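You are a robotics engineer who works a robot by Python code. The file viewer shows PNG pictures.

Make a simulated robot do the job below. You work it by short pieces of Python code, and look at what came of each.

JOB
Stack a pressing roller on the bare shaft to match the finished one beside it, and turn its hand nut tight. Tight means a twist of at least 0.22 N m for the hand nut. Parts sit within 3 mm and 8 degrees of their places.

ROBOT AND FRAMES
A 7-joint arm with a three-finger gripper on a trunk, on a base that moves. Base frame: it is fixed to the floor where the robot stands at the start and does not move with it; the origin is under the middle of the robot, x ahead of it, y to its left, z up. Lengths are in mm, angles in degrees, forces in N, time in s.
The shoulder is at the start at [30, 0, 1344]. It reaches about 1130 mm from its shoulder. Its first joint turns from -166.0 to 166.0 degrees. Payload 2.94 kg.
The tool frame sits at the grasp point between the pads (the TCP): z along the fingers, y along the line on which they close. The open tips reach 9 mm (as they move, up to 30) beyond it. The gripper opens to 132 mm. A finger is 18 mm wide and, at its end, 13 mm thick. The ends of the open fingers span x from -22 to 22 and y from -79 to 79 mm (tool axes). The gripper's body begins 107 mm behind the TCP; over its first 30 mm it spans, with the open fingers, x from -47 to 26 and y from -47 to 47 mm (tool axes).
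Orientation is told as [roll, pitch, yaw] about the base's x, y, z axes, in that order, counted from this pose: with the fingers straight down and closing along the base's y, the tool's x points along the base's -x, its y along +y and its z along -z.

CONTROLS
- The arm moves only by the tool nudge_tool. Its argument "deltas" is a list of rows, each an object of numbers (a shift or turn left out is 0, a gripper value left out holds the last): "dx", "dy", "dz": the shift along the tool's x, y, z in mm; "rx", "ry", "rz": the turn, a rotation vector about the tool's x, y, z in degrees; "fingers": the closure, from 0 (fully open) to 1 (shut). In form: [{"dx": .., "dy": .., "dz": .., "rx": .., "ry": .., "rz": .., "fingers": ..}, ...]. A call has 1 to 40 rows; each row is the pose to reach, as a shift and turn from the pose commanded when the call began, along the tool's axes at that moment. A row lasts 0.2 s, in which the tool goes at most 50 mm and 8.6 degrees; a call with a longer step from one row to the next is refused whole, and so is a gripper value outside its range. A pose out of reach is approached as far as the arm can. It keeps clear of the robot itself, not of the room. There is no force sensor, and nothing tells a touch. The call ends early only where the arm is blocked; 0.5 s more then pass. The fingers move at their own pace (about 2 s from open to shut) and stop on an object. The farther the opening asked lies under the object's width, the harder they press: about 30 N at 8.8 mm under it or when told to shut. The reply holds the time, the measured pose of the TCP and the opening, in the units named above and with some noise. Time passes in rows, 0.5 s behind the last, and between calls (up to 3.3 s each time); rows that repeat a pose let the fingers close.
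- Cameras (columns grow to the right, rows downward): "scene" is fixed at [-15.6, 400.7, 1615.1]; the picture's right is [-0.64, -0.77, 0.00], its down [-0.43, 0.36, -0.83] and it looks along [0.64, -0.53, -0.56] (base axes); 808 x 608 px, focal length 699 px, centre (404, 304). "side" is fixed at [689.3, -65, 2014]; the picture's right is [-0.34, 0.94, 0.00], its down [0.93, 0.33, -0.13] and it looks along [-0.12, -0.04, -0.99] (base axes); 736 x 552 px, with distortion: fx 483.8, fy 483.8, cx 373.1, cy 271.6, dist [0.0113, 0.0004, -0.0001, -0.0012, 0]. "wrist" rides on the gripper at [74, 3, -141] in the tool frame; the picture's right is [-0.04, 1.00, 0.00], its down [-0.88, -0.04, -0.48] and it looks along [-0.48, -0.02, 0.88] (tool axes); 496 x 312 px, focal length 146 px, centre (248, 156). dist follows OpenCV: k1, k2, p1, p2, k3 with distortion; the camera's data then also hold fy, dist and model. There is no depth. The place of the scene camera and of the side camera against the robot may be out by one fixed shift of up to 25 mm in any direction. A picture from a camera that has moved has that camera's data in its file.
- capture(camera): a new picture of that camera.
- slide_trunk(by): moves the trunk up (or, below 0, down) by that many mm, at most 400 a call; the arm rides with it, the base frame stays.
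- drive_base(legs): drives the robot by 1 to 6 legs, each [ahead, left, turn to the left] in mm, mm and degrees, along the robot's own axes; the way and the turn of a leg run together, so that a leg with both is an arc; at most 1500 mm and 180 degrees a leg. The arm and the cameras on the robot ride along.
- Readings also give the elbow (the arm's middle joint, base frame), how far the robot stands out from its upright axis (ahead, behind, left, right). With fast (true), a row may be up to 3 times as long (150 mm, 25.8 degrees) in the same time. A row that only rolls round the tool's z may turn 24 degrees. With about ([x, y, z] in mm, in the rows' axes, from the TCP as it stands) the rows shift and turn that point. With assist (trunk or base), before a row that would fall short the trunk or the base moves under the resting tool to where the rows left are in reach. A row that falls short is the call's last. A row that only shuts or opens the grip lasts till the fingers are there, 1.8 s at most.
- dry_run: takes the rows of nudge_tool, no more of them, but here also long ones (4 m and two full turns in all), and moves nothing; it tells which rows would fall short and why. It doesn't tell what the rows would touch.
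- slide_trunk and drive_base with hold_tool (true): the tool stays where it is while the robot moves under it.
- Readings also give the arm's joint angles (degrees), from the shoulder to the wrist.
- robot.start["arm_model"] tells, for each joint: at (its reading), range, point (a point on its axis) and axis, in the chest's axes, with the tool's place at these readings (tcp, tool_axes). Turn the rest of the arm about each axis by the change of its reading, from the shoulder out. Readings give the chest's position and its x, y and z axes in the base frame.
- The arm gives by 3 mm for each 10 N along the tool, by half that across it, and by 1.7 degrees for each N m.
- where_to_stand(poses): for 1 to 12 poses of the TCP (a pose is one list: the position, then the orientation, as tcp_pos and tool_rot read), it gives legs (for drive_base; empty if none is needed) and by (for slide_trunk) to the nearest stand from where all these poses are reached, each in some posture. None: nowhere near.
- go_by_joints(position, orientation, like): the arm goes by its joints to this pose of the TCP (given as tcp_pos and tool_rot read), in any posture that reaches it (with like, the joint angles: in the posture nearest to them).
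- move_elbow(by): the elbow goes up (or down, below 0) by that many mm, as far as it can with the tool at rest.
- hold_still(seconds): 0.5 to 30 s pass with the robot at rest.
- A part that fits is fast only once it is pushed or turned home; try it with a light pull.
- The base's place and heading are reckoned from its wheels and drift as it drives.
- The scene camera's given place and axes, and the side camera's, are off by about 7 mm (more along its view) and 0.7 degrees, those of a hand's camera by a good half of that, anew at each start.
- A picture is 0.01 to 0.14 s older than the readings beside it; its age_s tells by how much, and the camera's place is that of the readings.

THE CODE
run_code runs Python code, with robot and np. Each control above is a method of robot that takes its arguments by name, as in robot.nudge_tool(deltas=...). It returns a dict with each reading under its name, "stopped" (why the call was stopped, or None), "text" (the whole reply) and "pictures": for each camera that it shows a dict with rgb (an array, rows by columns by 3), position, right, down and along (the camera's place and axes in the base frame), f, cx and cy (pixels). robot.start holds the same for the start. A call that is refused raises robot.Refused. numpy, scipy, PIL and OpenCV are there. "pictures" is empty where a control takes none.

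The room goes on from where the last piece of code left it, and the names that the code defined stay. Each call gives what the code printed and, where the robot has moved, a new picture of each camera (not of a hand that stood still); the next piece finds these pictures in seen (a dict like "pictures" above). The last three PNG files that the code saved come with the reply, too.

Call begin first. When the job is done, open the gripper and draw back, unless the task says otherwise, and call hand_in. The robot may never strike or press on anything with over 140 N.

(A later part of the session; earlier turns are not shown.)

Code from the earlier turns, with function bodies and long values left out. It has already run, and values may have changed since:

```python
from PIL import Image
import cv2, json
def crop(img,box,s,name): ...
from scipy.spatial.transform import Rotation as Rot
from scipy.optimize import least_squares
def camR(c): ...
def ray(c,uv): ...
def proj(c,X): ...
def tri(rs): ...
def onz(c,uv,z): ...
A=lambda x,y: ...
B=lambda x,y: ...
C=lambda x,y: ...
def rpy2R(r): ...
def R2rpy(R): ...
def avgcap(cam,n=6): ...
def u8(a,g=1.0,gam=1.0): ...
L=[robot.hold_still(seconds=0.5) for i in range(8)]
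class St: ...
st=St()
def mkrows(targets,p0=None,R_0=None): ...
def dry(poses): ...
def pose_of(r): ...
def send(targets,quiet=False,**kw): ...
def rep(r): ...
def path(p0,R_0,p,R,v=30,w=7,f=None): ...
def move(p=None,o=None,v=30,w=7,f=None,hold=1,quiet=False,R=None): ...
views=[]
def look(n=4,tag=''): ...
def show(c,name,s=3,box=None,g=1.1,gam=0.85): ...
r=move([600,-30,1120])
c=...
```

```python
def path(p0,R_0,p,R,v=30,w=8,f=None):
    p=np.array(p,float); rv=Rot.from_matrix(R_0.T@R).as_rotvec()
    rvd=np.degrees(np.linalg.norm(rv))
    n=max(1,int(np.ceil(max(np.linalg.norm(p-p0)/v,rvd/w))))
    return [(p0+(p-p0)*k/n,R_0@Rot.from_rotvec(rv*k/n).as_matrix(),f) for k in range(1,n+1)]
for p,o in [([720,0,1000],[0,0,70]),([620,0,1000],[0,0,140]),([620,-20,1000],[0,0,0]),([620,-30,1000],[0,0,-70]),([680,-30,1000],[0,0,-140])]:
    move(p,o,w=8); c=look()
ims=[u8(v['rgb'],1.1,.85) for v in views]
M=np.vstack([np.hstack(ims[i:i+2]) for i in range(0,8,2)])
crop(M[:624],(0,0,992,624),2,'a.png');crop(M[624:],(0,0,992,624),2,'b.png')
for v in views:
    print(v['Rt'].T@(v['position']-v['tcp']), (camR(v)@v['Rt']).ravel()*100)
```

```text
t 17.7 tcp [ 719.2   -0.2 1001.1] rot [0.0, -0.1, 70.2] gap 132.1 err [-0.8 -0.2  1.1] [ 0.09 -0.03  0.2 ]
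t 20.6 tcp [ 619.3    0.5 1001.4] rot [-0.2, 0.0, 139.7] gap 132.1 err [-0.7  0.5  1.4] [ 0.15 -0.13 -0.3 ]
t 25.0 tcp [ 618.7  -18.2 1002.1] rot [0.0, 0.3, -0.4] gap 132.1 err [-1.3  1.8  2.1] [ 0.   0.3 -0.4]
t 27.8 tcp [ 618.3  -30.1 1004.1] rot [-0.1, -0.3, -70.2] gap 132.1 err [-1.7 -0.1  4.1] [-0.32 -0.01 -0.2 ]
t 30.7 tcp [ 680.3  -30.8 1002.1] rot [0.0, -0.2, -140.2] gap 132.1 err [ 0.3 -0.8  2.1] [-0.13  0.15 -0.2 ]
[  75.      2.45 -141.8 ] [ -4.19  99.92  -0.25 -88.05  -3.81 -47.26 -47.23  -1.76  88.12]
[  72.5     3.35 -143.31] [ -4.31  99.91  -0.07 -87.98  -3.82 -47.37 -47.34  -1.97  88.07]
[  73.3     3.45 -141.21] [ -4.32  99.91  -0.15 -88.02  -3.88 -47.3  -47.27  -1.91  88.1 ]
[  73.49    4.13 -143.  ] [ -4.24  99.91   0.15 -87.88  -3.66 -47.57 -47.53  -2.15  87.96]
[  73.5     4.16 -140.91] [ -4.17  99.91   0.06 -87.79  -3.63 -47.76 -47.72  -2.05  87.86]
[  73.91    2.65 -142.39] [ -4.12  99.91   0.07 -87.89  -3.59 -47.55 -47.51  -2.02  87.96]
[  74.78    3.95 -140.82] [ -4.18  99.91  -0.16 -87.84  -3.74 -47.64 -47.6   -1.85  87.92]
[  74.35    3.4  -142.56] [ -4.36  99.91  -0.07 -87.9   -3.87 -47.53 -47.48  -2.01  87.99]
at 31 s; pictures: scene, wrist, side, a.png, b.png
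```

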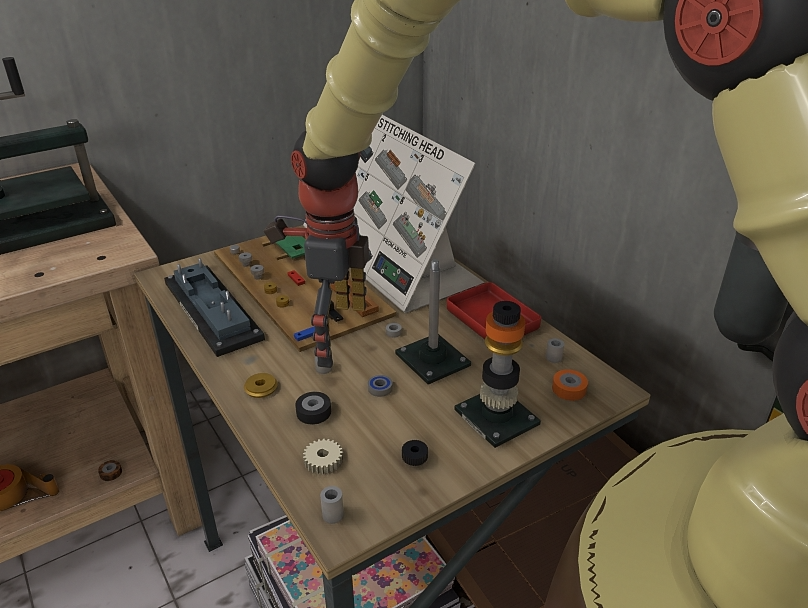

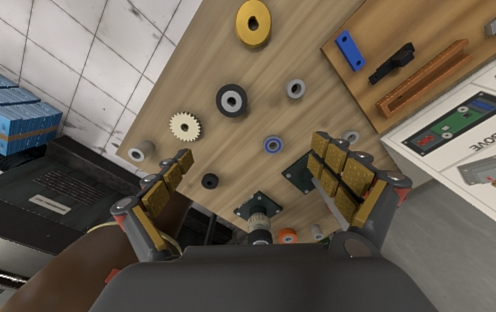

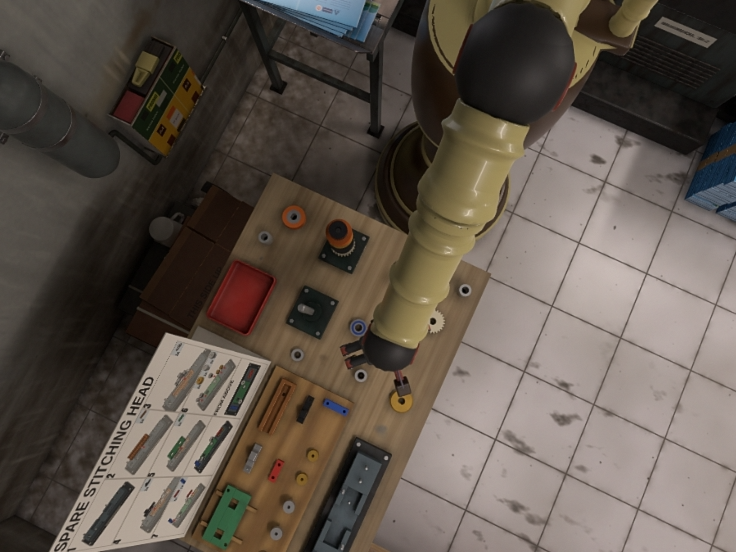

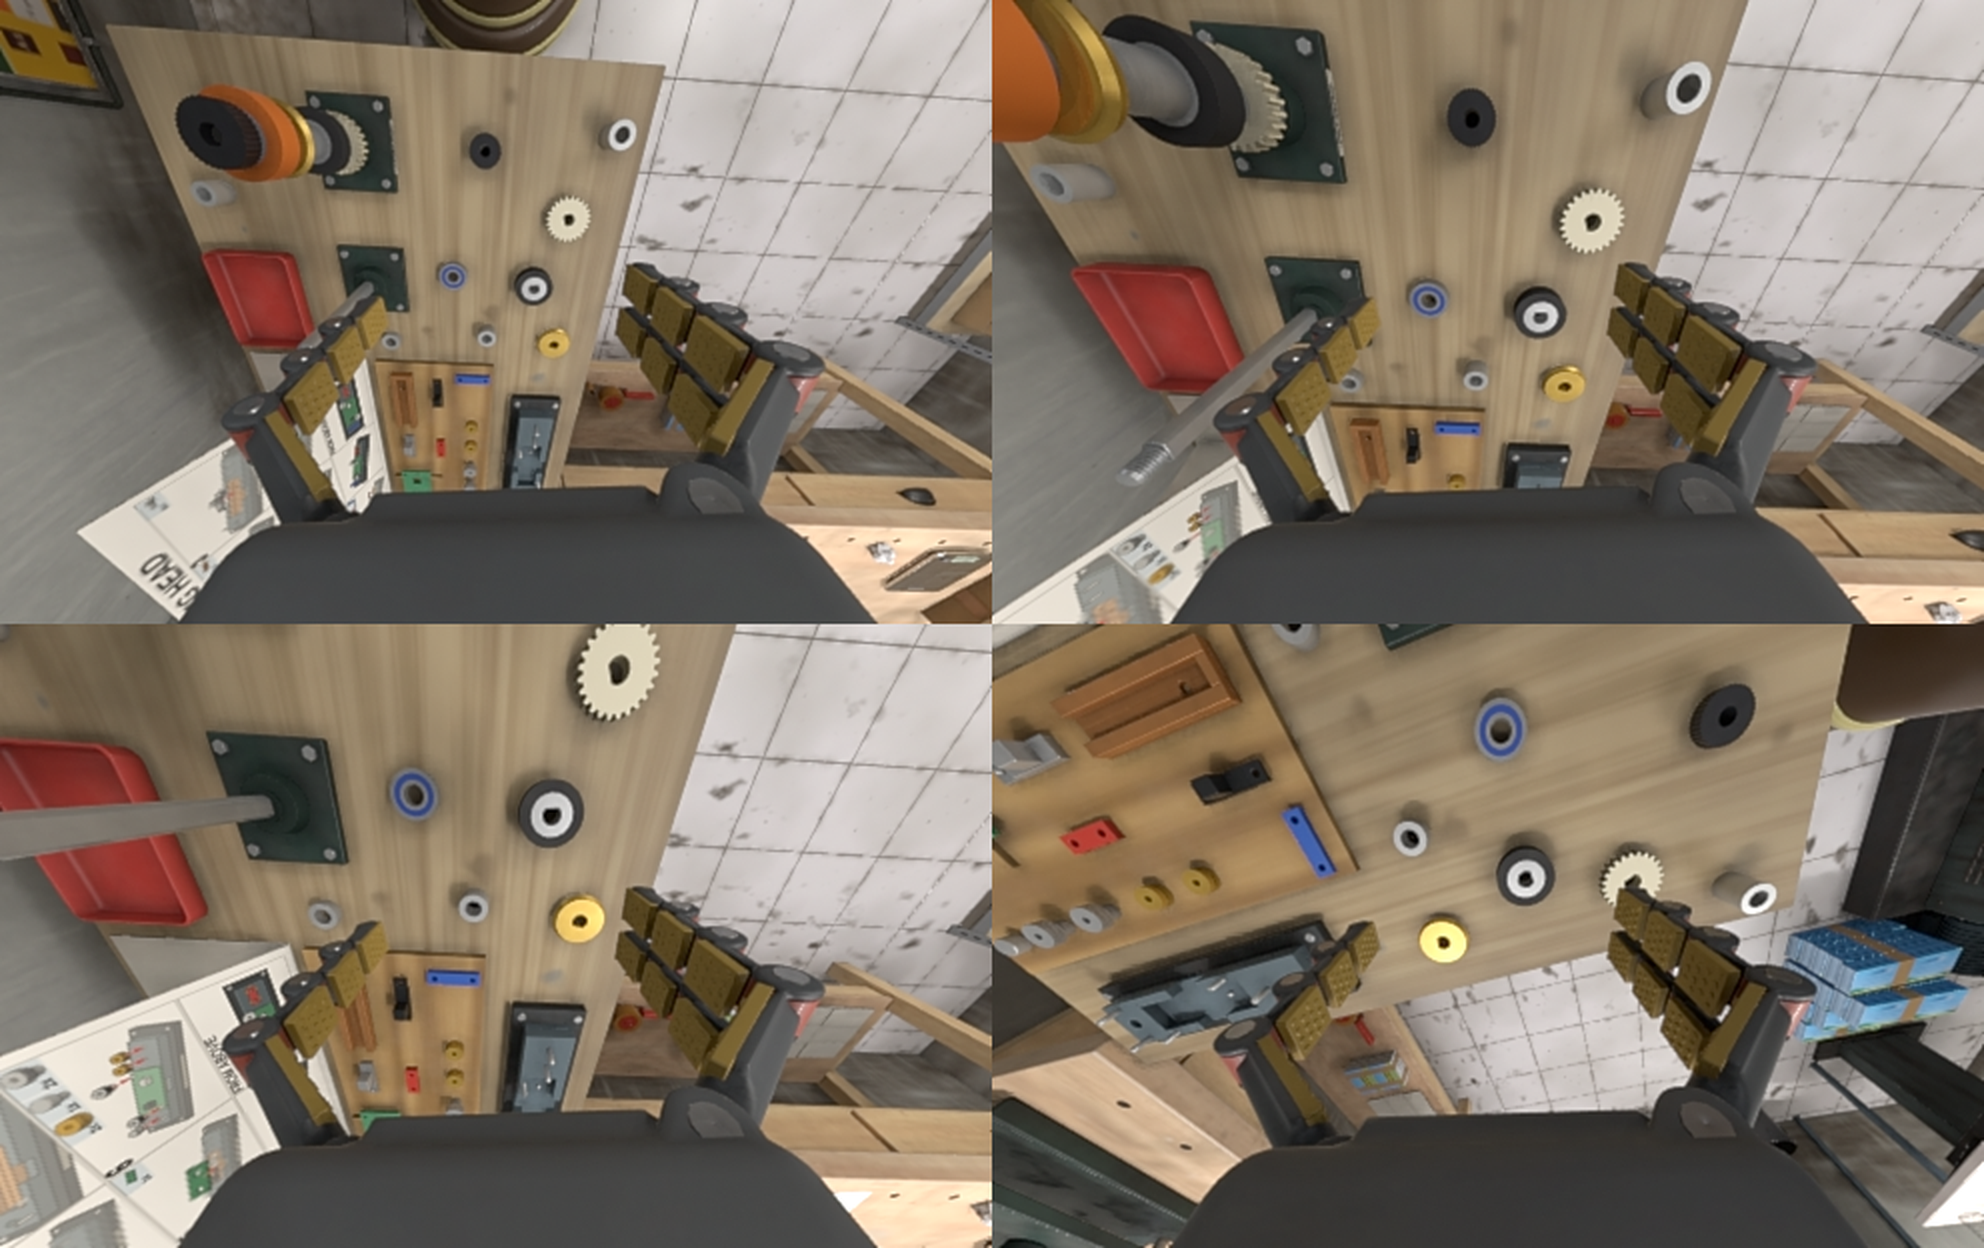

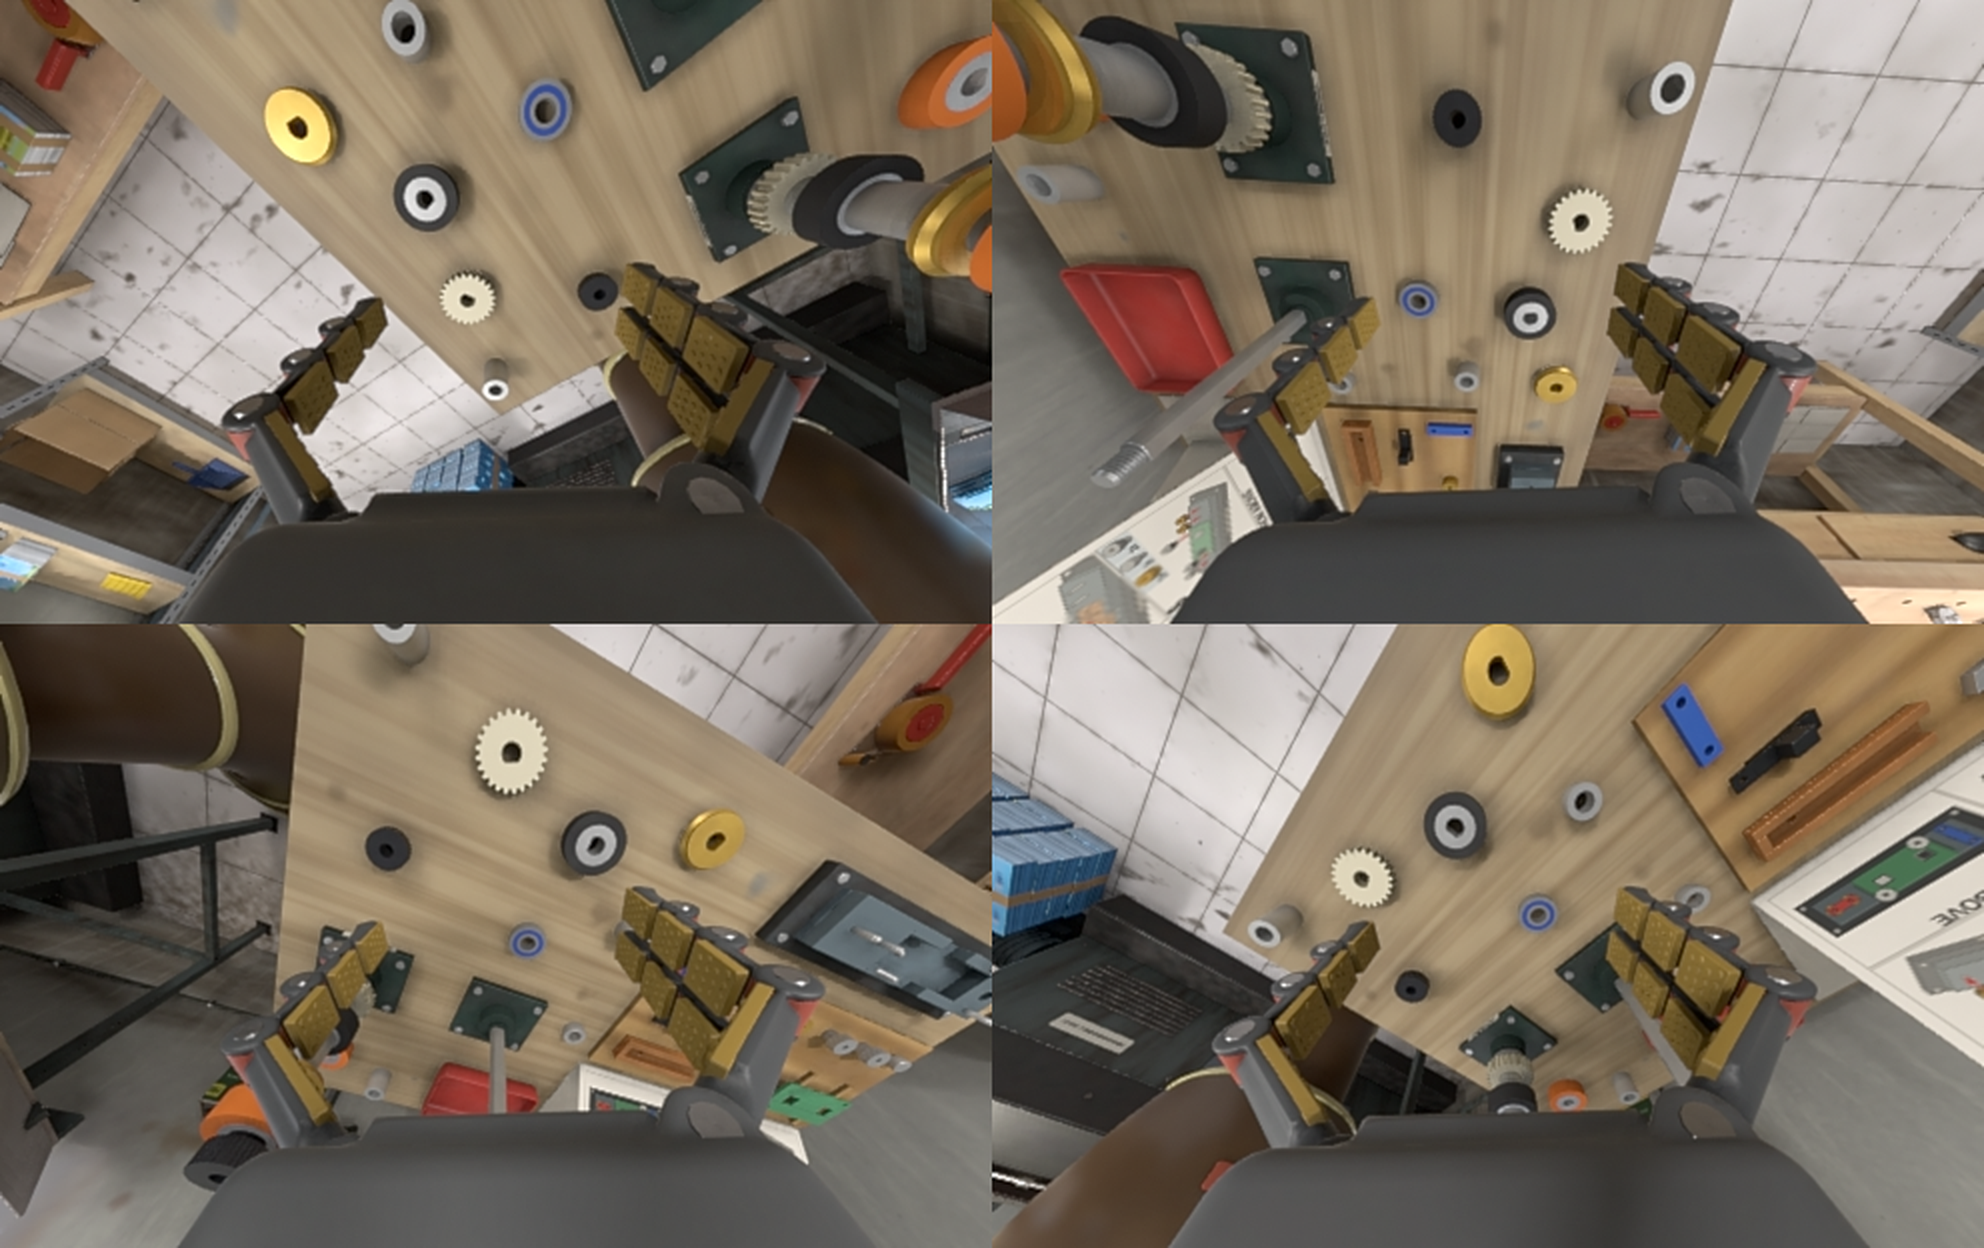

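```python
man={0:{'nut':(485,151),'sp4':(622,135),'gear':(568,219),'black':(534,289),'brass':(554,344),'sp2':(486,338),'bearing':(453,276),'sp1':(391,341),'sp3':(204,193),'samplenut':(210,132),'b1':(394,256),'b2':(344,254),'b3':(400,307),'s1':(378,106),'s2':(386,183),'s3':(314,101),'s4':(330,180)},
1:{'nut':(1472,119),'sp4':(1688,89),'gear':(1592,221),'black':(1541,317),'brass':(1564,386),'sp2':(1475,380),'bearing':(1429,299),'sp3':(1051,183),'b1':(1349,271),'b2':(1277,268),'s1':(1304,46),'s2':(1327,169),'s4':(1241,164)},
2:{'gear':(619,669),'black':(551,816),'brass':(580,921),'sp2':(473,907),'bearing':(414,794),'sp1':(323,915),'b1':(308,753),'b2':(218,746),'b3':(329,855),'b4':(253,851)},
3:{'nut':(1727,716),'sp4':(1758,898),'black':(1526,879),'brass':(1443,942),'sp2':(1410,837),'bearing':(1501,730)},
4:{'nut':(599,294),'sp4':(494,390),'gear':(467,300),'black':(424,199),'brass':(297,127),'sp2':(405,30),'bearing':(546,110),'b1':(658,65),'s2':(701,177),'s1':(729,251),'s4':(790,118)},
5:{'nut':(1458,119),'sp4':(1672,88),'gear':(1581,222),'black':(1529,317),'brass':(1556,387),'sp2':(1466,381),'bearing':(1417,300),'b1':(1337,272),'b2':(1265,269),'s1':(1289,46),'s2':(1315,170),'s4':(1229,165),'sp3':(1038,184)},
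6:{'nut':(387,850),'gear':(511,752),'black':(596,845),'brass':(715,841),'bearing':(527,942),'sp1':(574,1034),'sp3':(376,1087),'b1':(478,988),'b3':(539,1004),'b2':(457,1027),'b4':(513,1043)},
7:{'nut':(1411,989),'sp4':(1264,932),'gear':(1361,878),'black':(1455,827),'brass':(1497,670),'sp2':(1583,802),'bearing':(1538,914),'b1':(1567,972),'s2':(1511,1015),'s1':(1468,1047),'s4':(1548,1043),'orange':(1568,1102)}}
obs=[(i,k,np.array([(x%992)/2,(y%624)/2])) for i,d in man.items() for k,(x,y) in d.items()]
X={}
for k in set(o[1] for o in obs):
    rs=[ray(views[i],uv) for i,kk,uv in obs if kk==k]
    if len(rs)>1:
        X[k],e=tri(rs); print(k,X[k],np.array(e))
def corr(c,cal):
    d=dict(c); Rc=camR(c).T
    d['position']=c['position']+Rc@cal[:3]; Rn=Rc@Rot.from_rotvec(cal[3:6],degrees=True).as_matrix()
    d['right'],d['down'],d['along']=Rn.T
    return d
def fromtcp(c):
    d=dict(c); Rm=np.mean([camR(v)@v['Rt'] for v in views[:8]],0); U,_,Vt=np.linalg.svd(Rm); Rm=U@Vt
    d['position']=c['tcp']+c['Rt']@np.array([74,3.3,-142]); d['right'],d['down'],d['along']=Rm@c['Rt'].T
    return d
keys=sorted(X)
for name,VV in [('cam',views),('tcp',[fromtcp(v) for v in views])]:
    def res(x):
        cs=[corr(v,x[:6]) for v in VV]; XX=dict(zip(keys,x[6:].reshape(-1,3)))
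        return np.concatenate([proj(cs[i],XX[k])[0]-uv for i,k,uv in obs if k in XX]+[x[:3]/4*.3,x[3:6]/.5*.3])
    s=least_squares(res,np.r_[np.zeros(6),np.array([X[k] for k in keys]).ravel()])
    print(name,s.x[:6],np.std(s.fun)); 
    if name=='cam': cal=s.x[:6]; XB=dict(zip(keys,s.x[6:].reshape(-1,3)))
for k in keys: print(k,XB[k])
```

```text
s2 [ 548.64 -161.48  875.1 ] [1.21 1.6  4.27 1.6  3.12]
sp2 [767.95 -52.01 890.39] [1.01 1.04 2.76 0.62 4.69 1.61 2.74]
bearing [671.43 -93.78 877.87] [1.93 1.22 3.04 1.62 4.49 1.04 1.84 3.08]
s4 [ 542.29 -228.39  877.51] [1.82 1.46 3.23 0.71 3.09]
black [691.28  18.5  887.79] [2.26 1.52 3.34 1.82 3.91 1.68 1.83 3.45]
sp3 [ 549.58 -378.95  886.79] [1.63 2.38 1.68 2.49]
b1 [ 639.25 -169.31  875.93] [0.71 2.38 2.86 4.84 2.5  2.   1.11]
s1 [ 471.06 -153.29  875.63] [0.97 1.68 3.91 0.93 2.75]
sp1 [ 778.1  -203.69  875.56] [1.37 0.77 1.03]
brass [791.8   52.73 879.61] [2.73 0.47 2.59 0.77 3.91 1.83 1.76 3.02]
b3 [ 722.8  -182.56  863.97] [0.98 2.39 1.47]
sp4 [511.2  105.15 906.18] [1.89 2.12 1.17 2.57 1.5  3.04]
gear [600.48  61.72 879.31] [2.12 0.86 2.87 4.24 2.38 2.01 2.48]
nut [520.61 -39.37 887.23] [2.43 1.78 1.02 3.57 2.74 2.6  3.1 ]
b4 [ 715.67 -257.25  862.72] [0.72 0.72]
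b2 [ 633.48 -238.1   874.21] [0.23 1.1  1.27 1.38 1.38]
cam [-2.77 -5.01 -0.77 -0.55  0.04  0.08] 0.4838927604982464
tcp [-1.67  0.5  -6.04 -0.17 -0.22  0.29] 0.5385455899674214
b1 [ 638.26 -172.67  870.58]
b2 [ 631.42 -240.86  872.11]
b3 [ 720.93 -186.1   861.89]
b4 [ 713.42 -258.51  862.02]
bearing [671.51 -96.6  870.99]
black [692.22  18.34 880.57]
brass [794.37  53.07 873.63]
gear [599.47  62.59 872.51]
nut [517.89 -40.57 880.81]
s1 [ 469.31 -154.88  873.38]
s2 [ 546.94 -163.82  871.05]
s4 [ 540.21 -231.31  873.5 ]
sp1 [ 776.93 -206.31  874.11]
sp2 [769.92 -53.78 883.65]
sp3 [ 546.68 -375.01  891.1 ]
sp4 [509.13 106.33 900.75]
at 31 s; pictures: none, as the robot has not moved
```

```python
print({k:v for k,v in views[0].items() if k!='rgb'})
def corr2(c,cal,pv=None):
    d=corr(c,cal[:6])
    if pv is not None: d=corr(d,pv)
    d['f']=c['f']*(1+cal[6]); d['fy']=d['f']; d['dist']=np.array([cal[7],0,0,0,0]); return d
for name,VV in [('cam',views),('tcp',[fromtcp(v) for v in views])]:
  for sp,sr in [(0.01,0.001),(1,0.15),(10,2)]:
    nv=len(VV)
    def res(x):
        pv=x[8:8+6*nv].reshape(-1,6)
        cs=[corr2(v,x[:8],pv[i]) for i,v in enumerate(VV)]; XX=dict(zip(keys,x[8+6*nv:].reshape(-1,3)))
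        return np.concatenate([proj(cs[i],XX[k])[0]-uv for i,k,uv in obs if k in XX]+[x[:3]/4*.3,x[3:6]/.5*.3,(pv[:,:3]/sp*.3).ravel(),(pv[:,3:]/sr*.3).ravel()])
    s=least_squares(res,np.r_[np.zeros(8+6*nv),np.array([X[k] for k in keys]).ravel()],x_scale='jac')
    n=2*len([o for o in obs if o[1] in keys])
    print(name,sp,s.x[:6],s.x[6:8]*100,np.std(s.fun[:n]))
    XX=dict(zip(keys,s.x[8+6*nv:].reshape(-1,3))); print({k:round(v[2],1) for k,v in XX.items()})
    if sp==1: print(s.x[8:8+6*nv].reshape(-1,6))
```

```text
{'position': array([ 523.5,  -25.9, 1263.2]), 'right': array([0.04, 1.  , 0.  ]), 'down': array([ 0.88, -0.04,  0.47]), 'along': array([ 0.47, -0.02, -0.88]), 'f': 146.1, 'cx': 248.0, 'cy': 156.0, 'age_s': 0.033, 'tcp': array([ 598.5,  -28.6, 1121.4]), 'Rt': array([[-1.,  0.,  0.],
       [ 0.,  1., -0.],
       [ 0., -0., -1.]]), 'gap': 132.1, 'tag': '', 'q': [3.1, 16.2, 32.6, 89.7, 0.1, 41.4, -3.1]}
cam 0.01 [-2.88 -5.61 -1.39 -0.49  0.06  0.09] [0.64 0.54] 0.48471287735152524
{'b1': np.float64(868.6), 'b2': np.float64(869.5), 'b3': np.float64(859.9), 'b4': np.float64(859.1), 'bearing': np.float64(868.8), 'black': np.float64(878.4), 'brass': np.float64(871.4), 'gear': np.float64(870.4), 'nut': np.float64(878.5), 's1': np.float64(871.5), 's2': np.float64(869.1), 's4': np.float64(871.9), 'sp1': np.float64(872.1), 'sp2': np.float64(881.3), 'sp3': np.float64(887.9), 'sp4': np.float64(898.6)}
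cam 1 [-3.3  -4.42 -2.42 -0.41  0.12  0.21] [1.37 0.31] 0.29561120389761697
{'b1': np.float64(870.9), 'b2': np.float64(873.0), 'b3': np.float64(863.7), 'b4': np.float64(865.8), 'bearing': np.float64(872.0), 'black': np.float64(882.0), 'brass': np.float64(874.9), 'gear': np.float64(874.6), 'nut': np.float64(880.8), 's1': np.float64(872.9), 's2': np.float64(871.1), 's4': np.float64(873.1), 'sp1': np.float64(875.8), 'sp2': np.float64(884.6), 'sp3': np.float64(887.1), 'sp4': np.float64(900.2)}
[[ 0.04  0.56 -0.37  0.05 -0.07  0.03]
 [-0.25 -0.8  -0.19 -0.03  0.13  0.08]
 [-0.01 -1.15 -0.21  0.05  0.03  0.1 ]
 [ 0.18  0.1   1.19  0.05 -0.01  0.03]
 [-0.48  0.15 -0.5   0.15 -0.06 -0.17]
 [-0.53  0.53  0.54 -0.06  0.05  0.01]
 [ 0.33 -0.07 -0.27 -0.1  -0.08 -0.03]
 [ 0.52  0.41 -0.34 -0.14  0.02 -0.04]]
cam 10 [-1.64 -1.15 -0.62 -0.1   0.04  0.07] [1.36 0.11] 0.27954665880932467
{'b1': np.float64(878.5), 'b2': np.float64(881.0), 'b3': np.float64(871.1), 'b4': np.float64(873.6), 'bearing': np.float64(879.6), 'black': np.float64(889.5), 'brass': np.float64(883.1), 'gear': np.float64(882.1), 'nut': np.float64(888.8), 's1': np.float64(880.6), 's2': np.float64(879.0), 's4': np.float64(881.0), 'sp1': np.float64(882.7), 'sp2': np.float64(892.0), 'sp3': np.float64(894.5), 'sp4': np.float64(906.0)}
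tcp 0.01 [-1.83  1.65 -3.24  0.04 -0.2   0.31] [-1.68  0.35] 0.5077338627678979
{'b1': np.float64(876.0), 'b2': np.float64(877.7), 'b3': np.float64(868.5), 'b4': np.float64(863.8), 'bearing': np.float64(877.1), 'black': np.float64(887.6), 'brass': np.float64(881.3), 'gear': np.float64(879.5), 'nut': np.float64(887.9), 's1': np.float64(879.3), 's2': np.float64(876.6), 's4': np.float64(879.3), 'sp1': np.float64(879.2), 'sp2': np.float64(890.0), 'sp3': np.float64(893.0), 'sp4': np.float64(908.3)}
tcp 1 [-2.75 -4.07 -2.42 -0.42  0.02  0.31] [1.25 0.3 ] 0.29569947113726786
{'b1': np.float64(871.5), 'b2': np.float64(873.6), 'b3': np.float64(864.0), 'b4': np.float64(865.3), 'bearing': np.float64(872.7), 'black': np.float64(882.8), 'brass': np.float64(875.9), 'gear': np.float64(875.2), 'nut': np.float64(881.5), 's1': np.float64(873.4), 's2': np.float64(871.6), 's4': np.float64(873.6), 'sp1': np.float64(875.8), 'sp2': np.float64(885.5), 'sp3': np.float64(887.1), 'sp4': np.float64(900.9)}
[[-0.09 -0.47 -0.45  0.2  -0.07  0.05]
 [-0.16  0.37 -0.79 -0.09  0.09  0.11]
 [-0.11 -1.45  0.37  0.06  0.04  0.13]
 [ 0.13  0.6   0.63  0.03 -0.01  0.01]
 [-0.14  0.23  0.57  0.09 -0.05 -0.21]
 [-1.27  0.75  0.29 -0.11 -0.01 -0.07]
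 [ 0.88 -0.64  0.11 -0.08 -0.02 -0.03]
 [ 0.58  0.37 -0.88 -0.14  0.02  0.02]]
tcp 10 [-1.53 -1.09 -0.59 -0.1   0.04  0.07] [1.37 0.11] 0.279478248302673
{'b1': np.float64(878.6), 'b2': np.float64(881.0), 'b3': np.float64(871.1), 'b4': np.float64(873.6), 'bearing': np.float64(879.6), 'black': np.float64(889.5), 'brass': np.float64(883.1), 'gear': np.float64(882.0), 'nut': np.float64(888.7), 's1': np.float64(880.6), 's2': np.float64(879.0), 's4': np.float64(881.0), 'sp1': np.float64(882.8), 'sp2': np.float64(892.1), 'sp3': np.float64(894.5), 'sp4': np.float64(905.9)}
at 31 s; pictures: none, as the robot has not moved
```

```python
def Rz(a): return Rot.from_euler('z',a,degrees=True).as_matrix()
def tiltR(yaw,th): # th>0: fingers swing away from the camera side
    return rpy2R([0,0,yaw])@Rot.from_euler('y',-th,degrees=True).as_matrix()
R=tiltR(-90,50); print(R)
print(robot.dry_run(deltas=mkrows([([560,-30,1020],rpy2R([0,0,-90])),([520,-40,1020],R),([505,-110,985],R)]))['text'])
```

```text
[[-0.    1.    0.  ]
 [ 0.64  0.   -0.77]
 [-0.77  0.   -0.64]]
every row is in reach
at 31 s; pictures: scene, wrist, side
```

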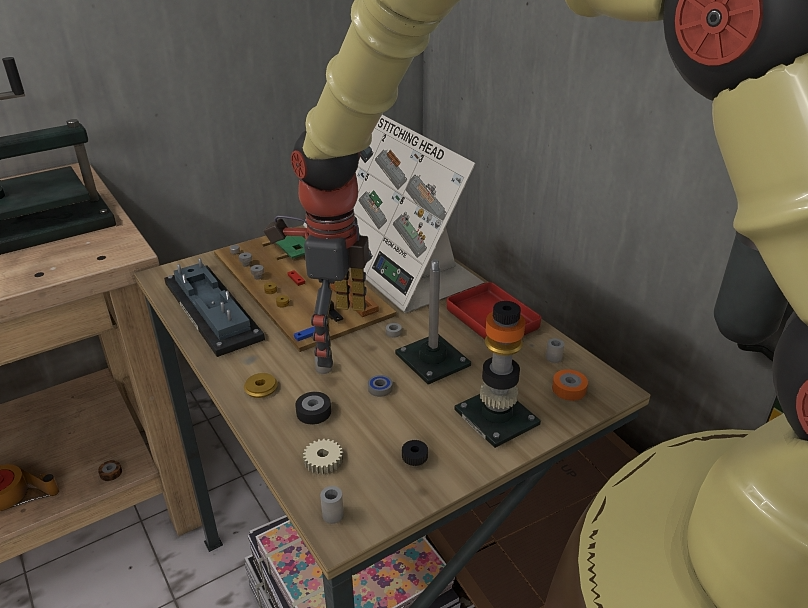

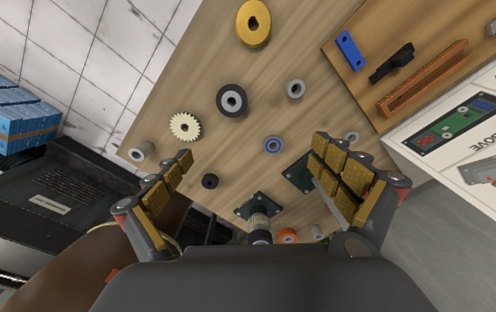

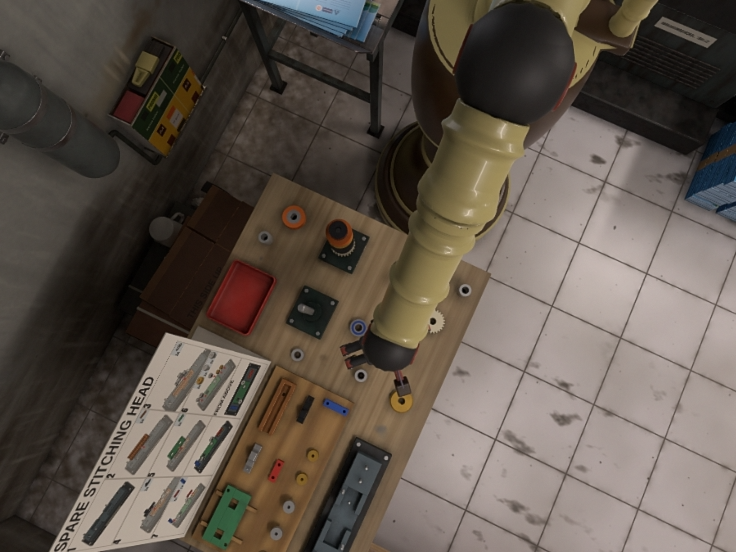

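```python
move([560,-30,1020],[0,0,-90]); move([520,-40,1020],R=R); r=move([505,-110,985],R=R,v=20); print(r['joint angles'])
c=look(6); 
def show(c,name,s=3,box=None,g=1.1,gam=0.85,flip=False):
    img=u8(c['rgb'],g,gam); im=Image.fromarray(img).crop(box or (0,0,img.shape[1],img.shape[0]))
    im=im.resize((im.width*s,im.height*s),Image.LANCZOS)
    if flip: im=im.rotate(180)
    im.save(name)
show(c,'a.png',3,flip=True)
```

```text
t 33.5 tcp [ 558.4  -30.  1021.6] rot [-0.2, 0.2, -89.9] gap 132.1 err [-1.6  0.   1.6] [0.2 0.2 0.1]
t 35.8 tcp [ 518.6  -39.3 1023. ] rot [0.0, -50.3, -90.1] gap 132.1 err [-1.4  0.7  3. ] [-0.3  0.  -0.1]
t 37.2 tcp [ 504.1 -108.3  986.1] rot [-0.1, -50.0, -90.0] gap 132.1 err [-0.9  1.7  1.1] [-0.    0.06 -0.08]
[-11.5, 24.4, 55.6, 83.3, -66.4, 55.0, 160.2]
at 38 s; pictures: scene, wrist, side, a.png
```

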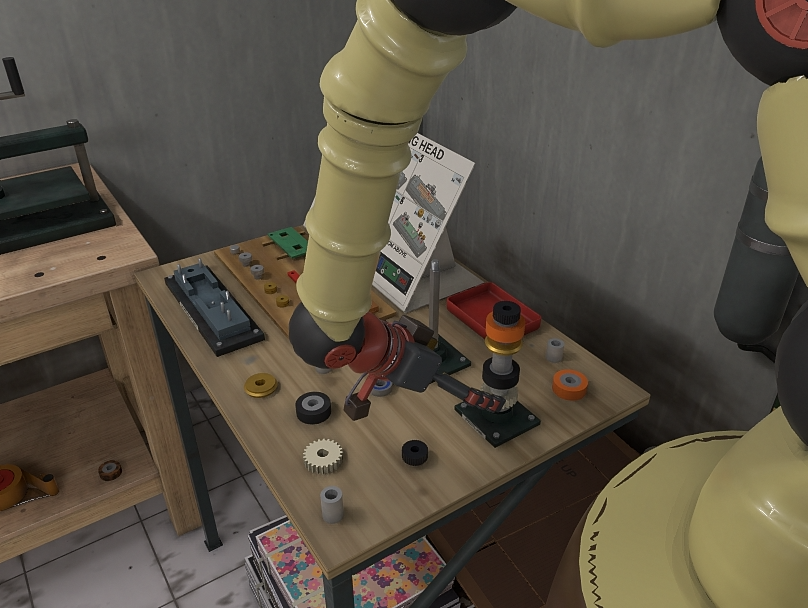

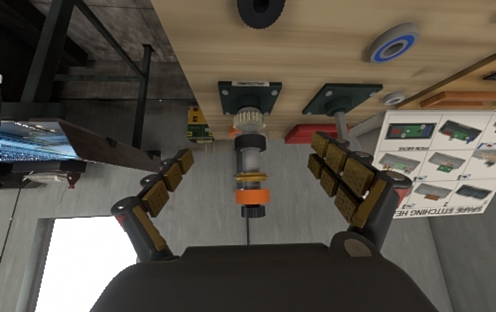

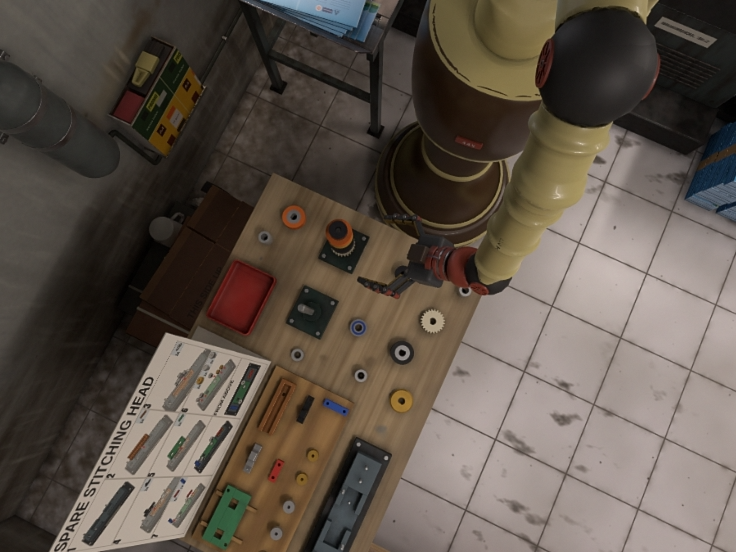

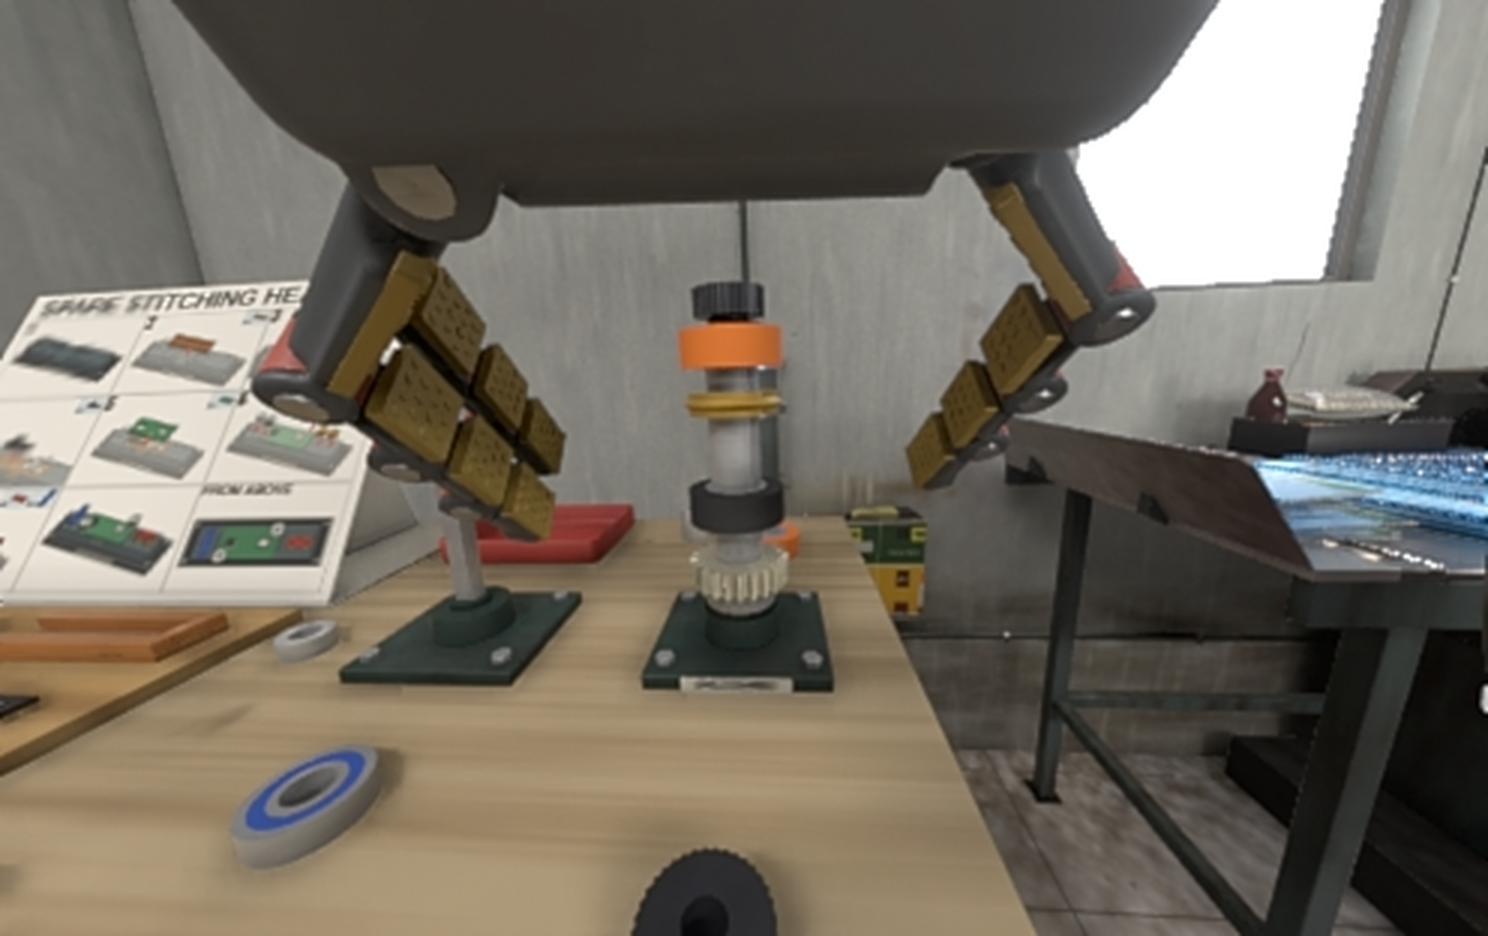

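```python
r=move([505,-165,975],v=15); c1=look(6)
r=move([505,-165,935],v=15); c2=look(6)
def rect(c,o,ex,ey,w,h,s):
    # image of the plane o+ex*a+ey*b, a in w range, b in h range, s px/mm
    a=np.arange(w[0],w[1],1/s)+.5/s; b=np.arange(h[0],h[1],1/s)+.5/s
    Aa,Bb=np.meshgrid(a,b); Xs=np.array(o)+Aa.reshape(-1,1)*np.array(ex)+Bb.reshape(-1,1)*np.array(ey)
    uv=proj(c,Xs)-.5
    return cv2.remap(c['rgb'].astype(np.float32),uv[:,0].reshape(Aa.shape).astype(np.float32),uv[:,1].reshape(Aa.shape).astype(np.float32),cv2.INTER_LANCZOS4)
ims=[]
for c in (views[8],c1,c2):
    im=u8(rect(corr(c,np.array([-2.5,-3.5,-2,-.4,.1,.2])),[505,-193,1080],[-1,0,0],[0,0,-1],(-45,45),(0,230),5),1.1,.85).copy()
    for z in range(860,1080,10):
        y=int((1080-z)*5); cv2.line(im,(0,y),(25,y),(255,0,0),1); cv2.putText(im,str(z),(28,y+5),0,.45,(255,255,0),1)
    ims.append(im)
Image.fromarray(np.hstack(ims)).save('a.png')
```

```text
t 39.1 tcp [ 503.8 -164.   976.4] rot [-0.1, -50.0, -90.0] gap 132.1 err [-1.2  1.   1.4] [-0.    0.06 -0.08]
t 40.9 tcp [ 502.9 -164.6  937.5] rot [0.0, -50.0, -90.0] gap 132.1 err [-2.1  0.4  2.5] [-0.  0. -0.]
at 41 s; pictures: scene, wrist, side, a.png
```

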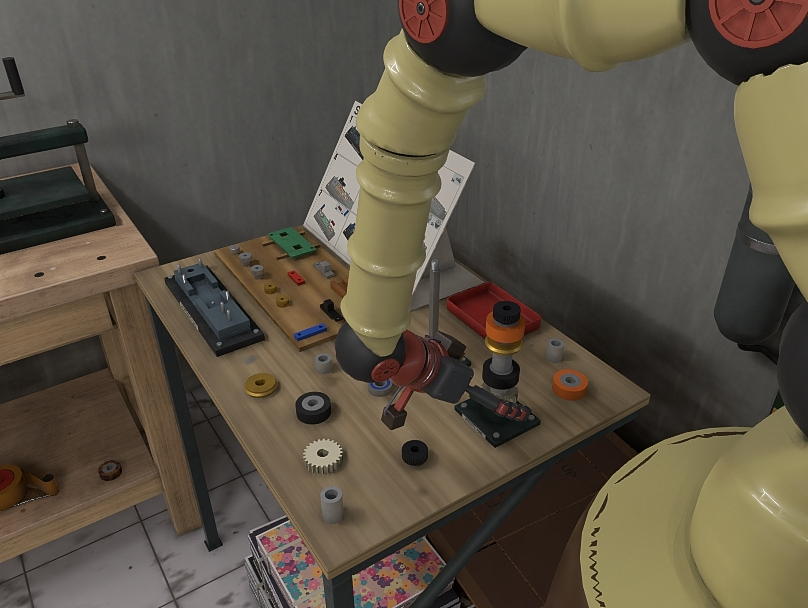

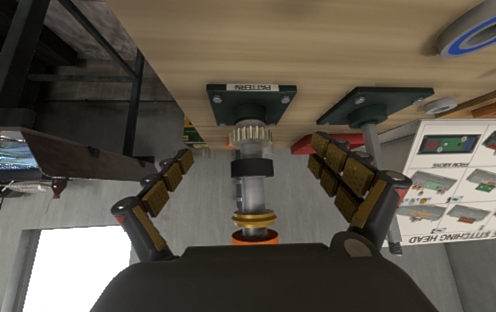

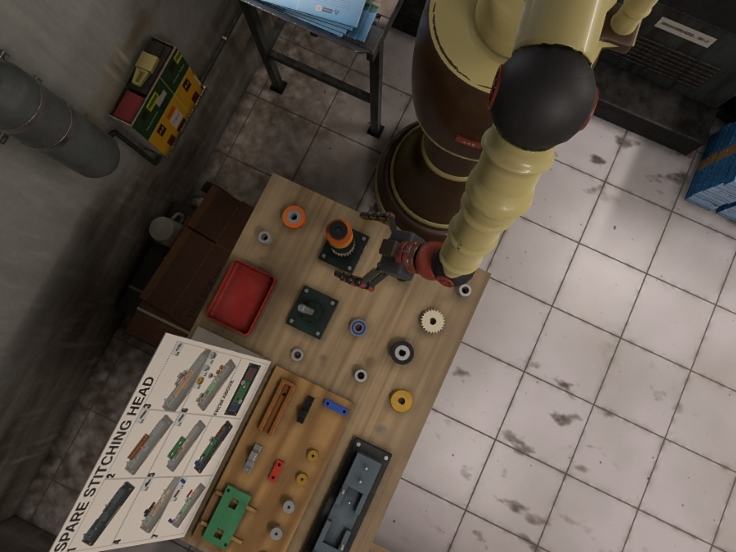

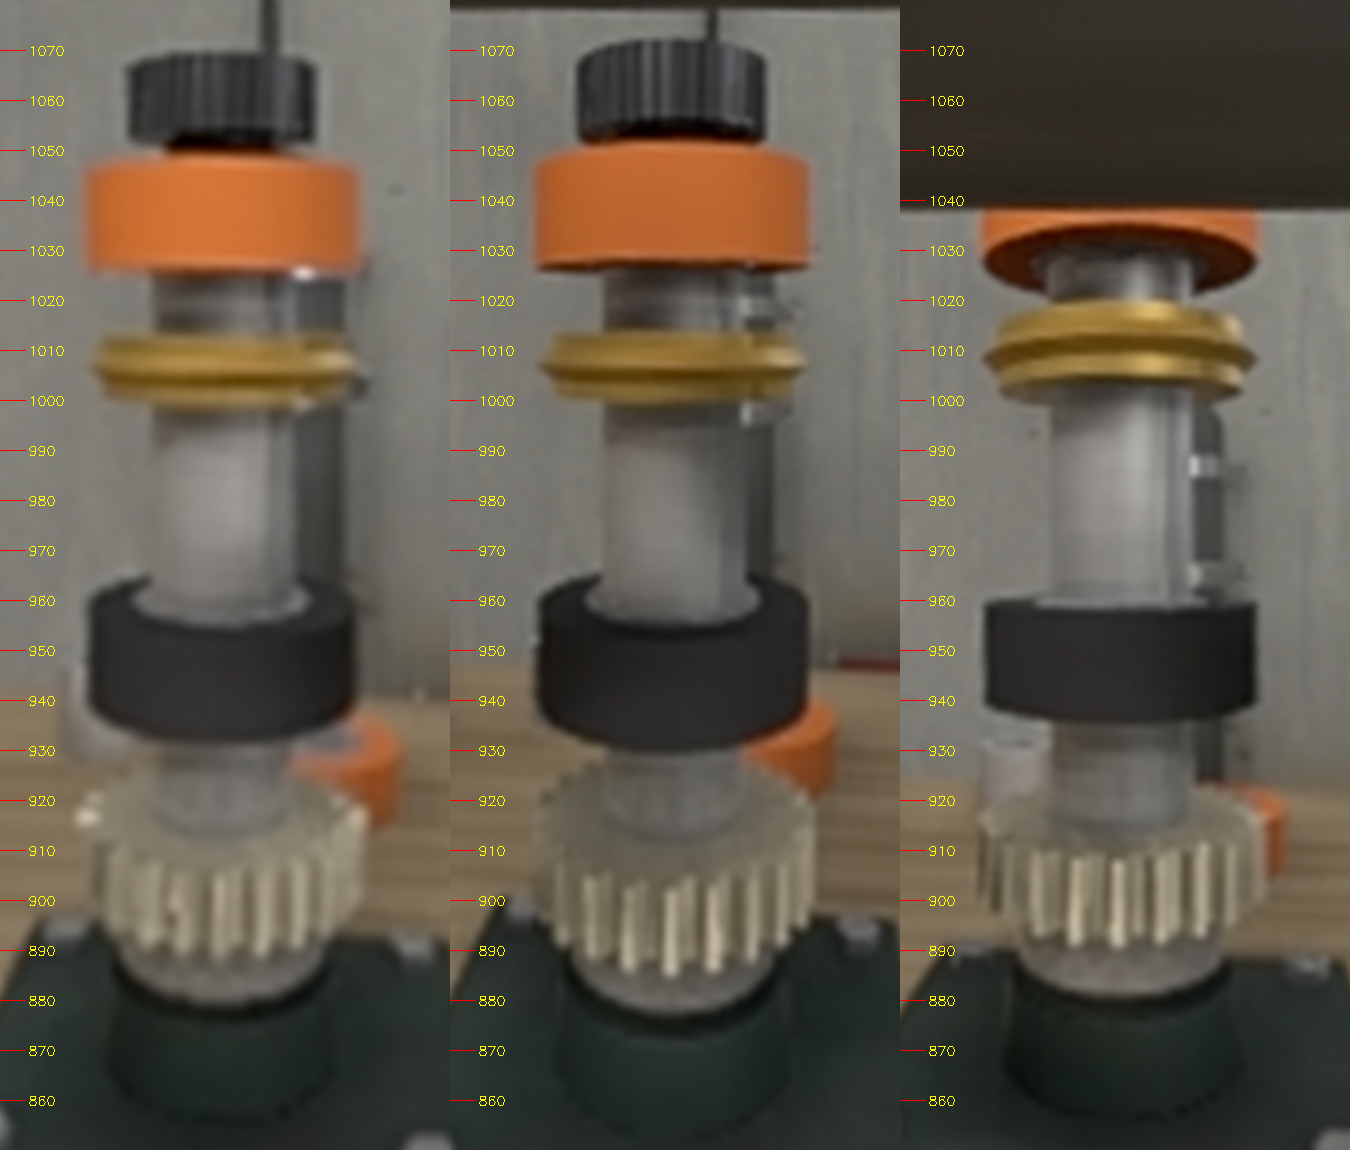

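```python
move([505,-165,975],v=15); move([505,-90,1010],v=20); move([675,-100,1020],v=25); move([675,-190,1020],v=15); c3=look(6)
cal0=np.array([-2.5,-3.5,-2,-.4,.1,.2])
def grid(im,z0,s,step=10):
    for z in range(int(z0-im.shape[0]/s)//step*step+step,int(z0),step):
        y=int((z0-z)*s); cv2.line(im,(0,y),(25,y),(255,0,0),1); cv2.putText(im,str(z),(28,y+5),0,.45,(255,255,0),1)
    return im
im=grid(u8(rect(corr(c3,cal0),[675,-213,1080],[-1,0,0],[0,0,-1],(-45,45),(0,230),5),1.1,.85).copy(),1080,5)
Image.fromarray(im).save('a.png'); show(c3,'b.png',3,flip=True)
```

```text
t 42.3 tcp [ 503.5 -163.6  977.5] rot [0.0, -49.9, -90.0] gap 132.1 err [-1.5  1.4  2.5] [ 0.1 -0.  -0. ]
t 44.0 tcp [ 503.6  -90.9 1012. ] rot [0.0, -49.9, -90.0] gap 132.1 err [-1.4 -0.9  2. ] [ 0.1 -0.  -0. ]
t 46.1 tcp [ 673.4  -99.5 1020.7] rot [0.0, -49.9, -90.0] gap 132.1 err [-1.6  0.5  0.7] [ 0.1 -0.  -0. ]
t 48.0 tcp [ 674.9 -190.1 1021. ] rot [0.0, -49.9, -90.0] gap 132.1 err [-0.1 -0.1  1. ] [ 0.1 -0.  -0. ]
at 48 s; pictures: scene, wrist, side, a.png, b.png
```

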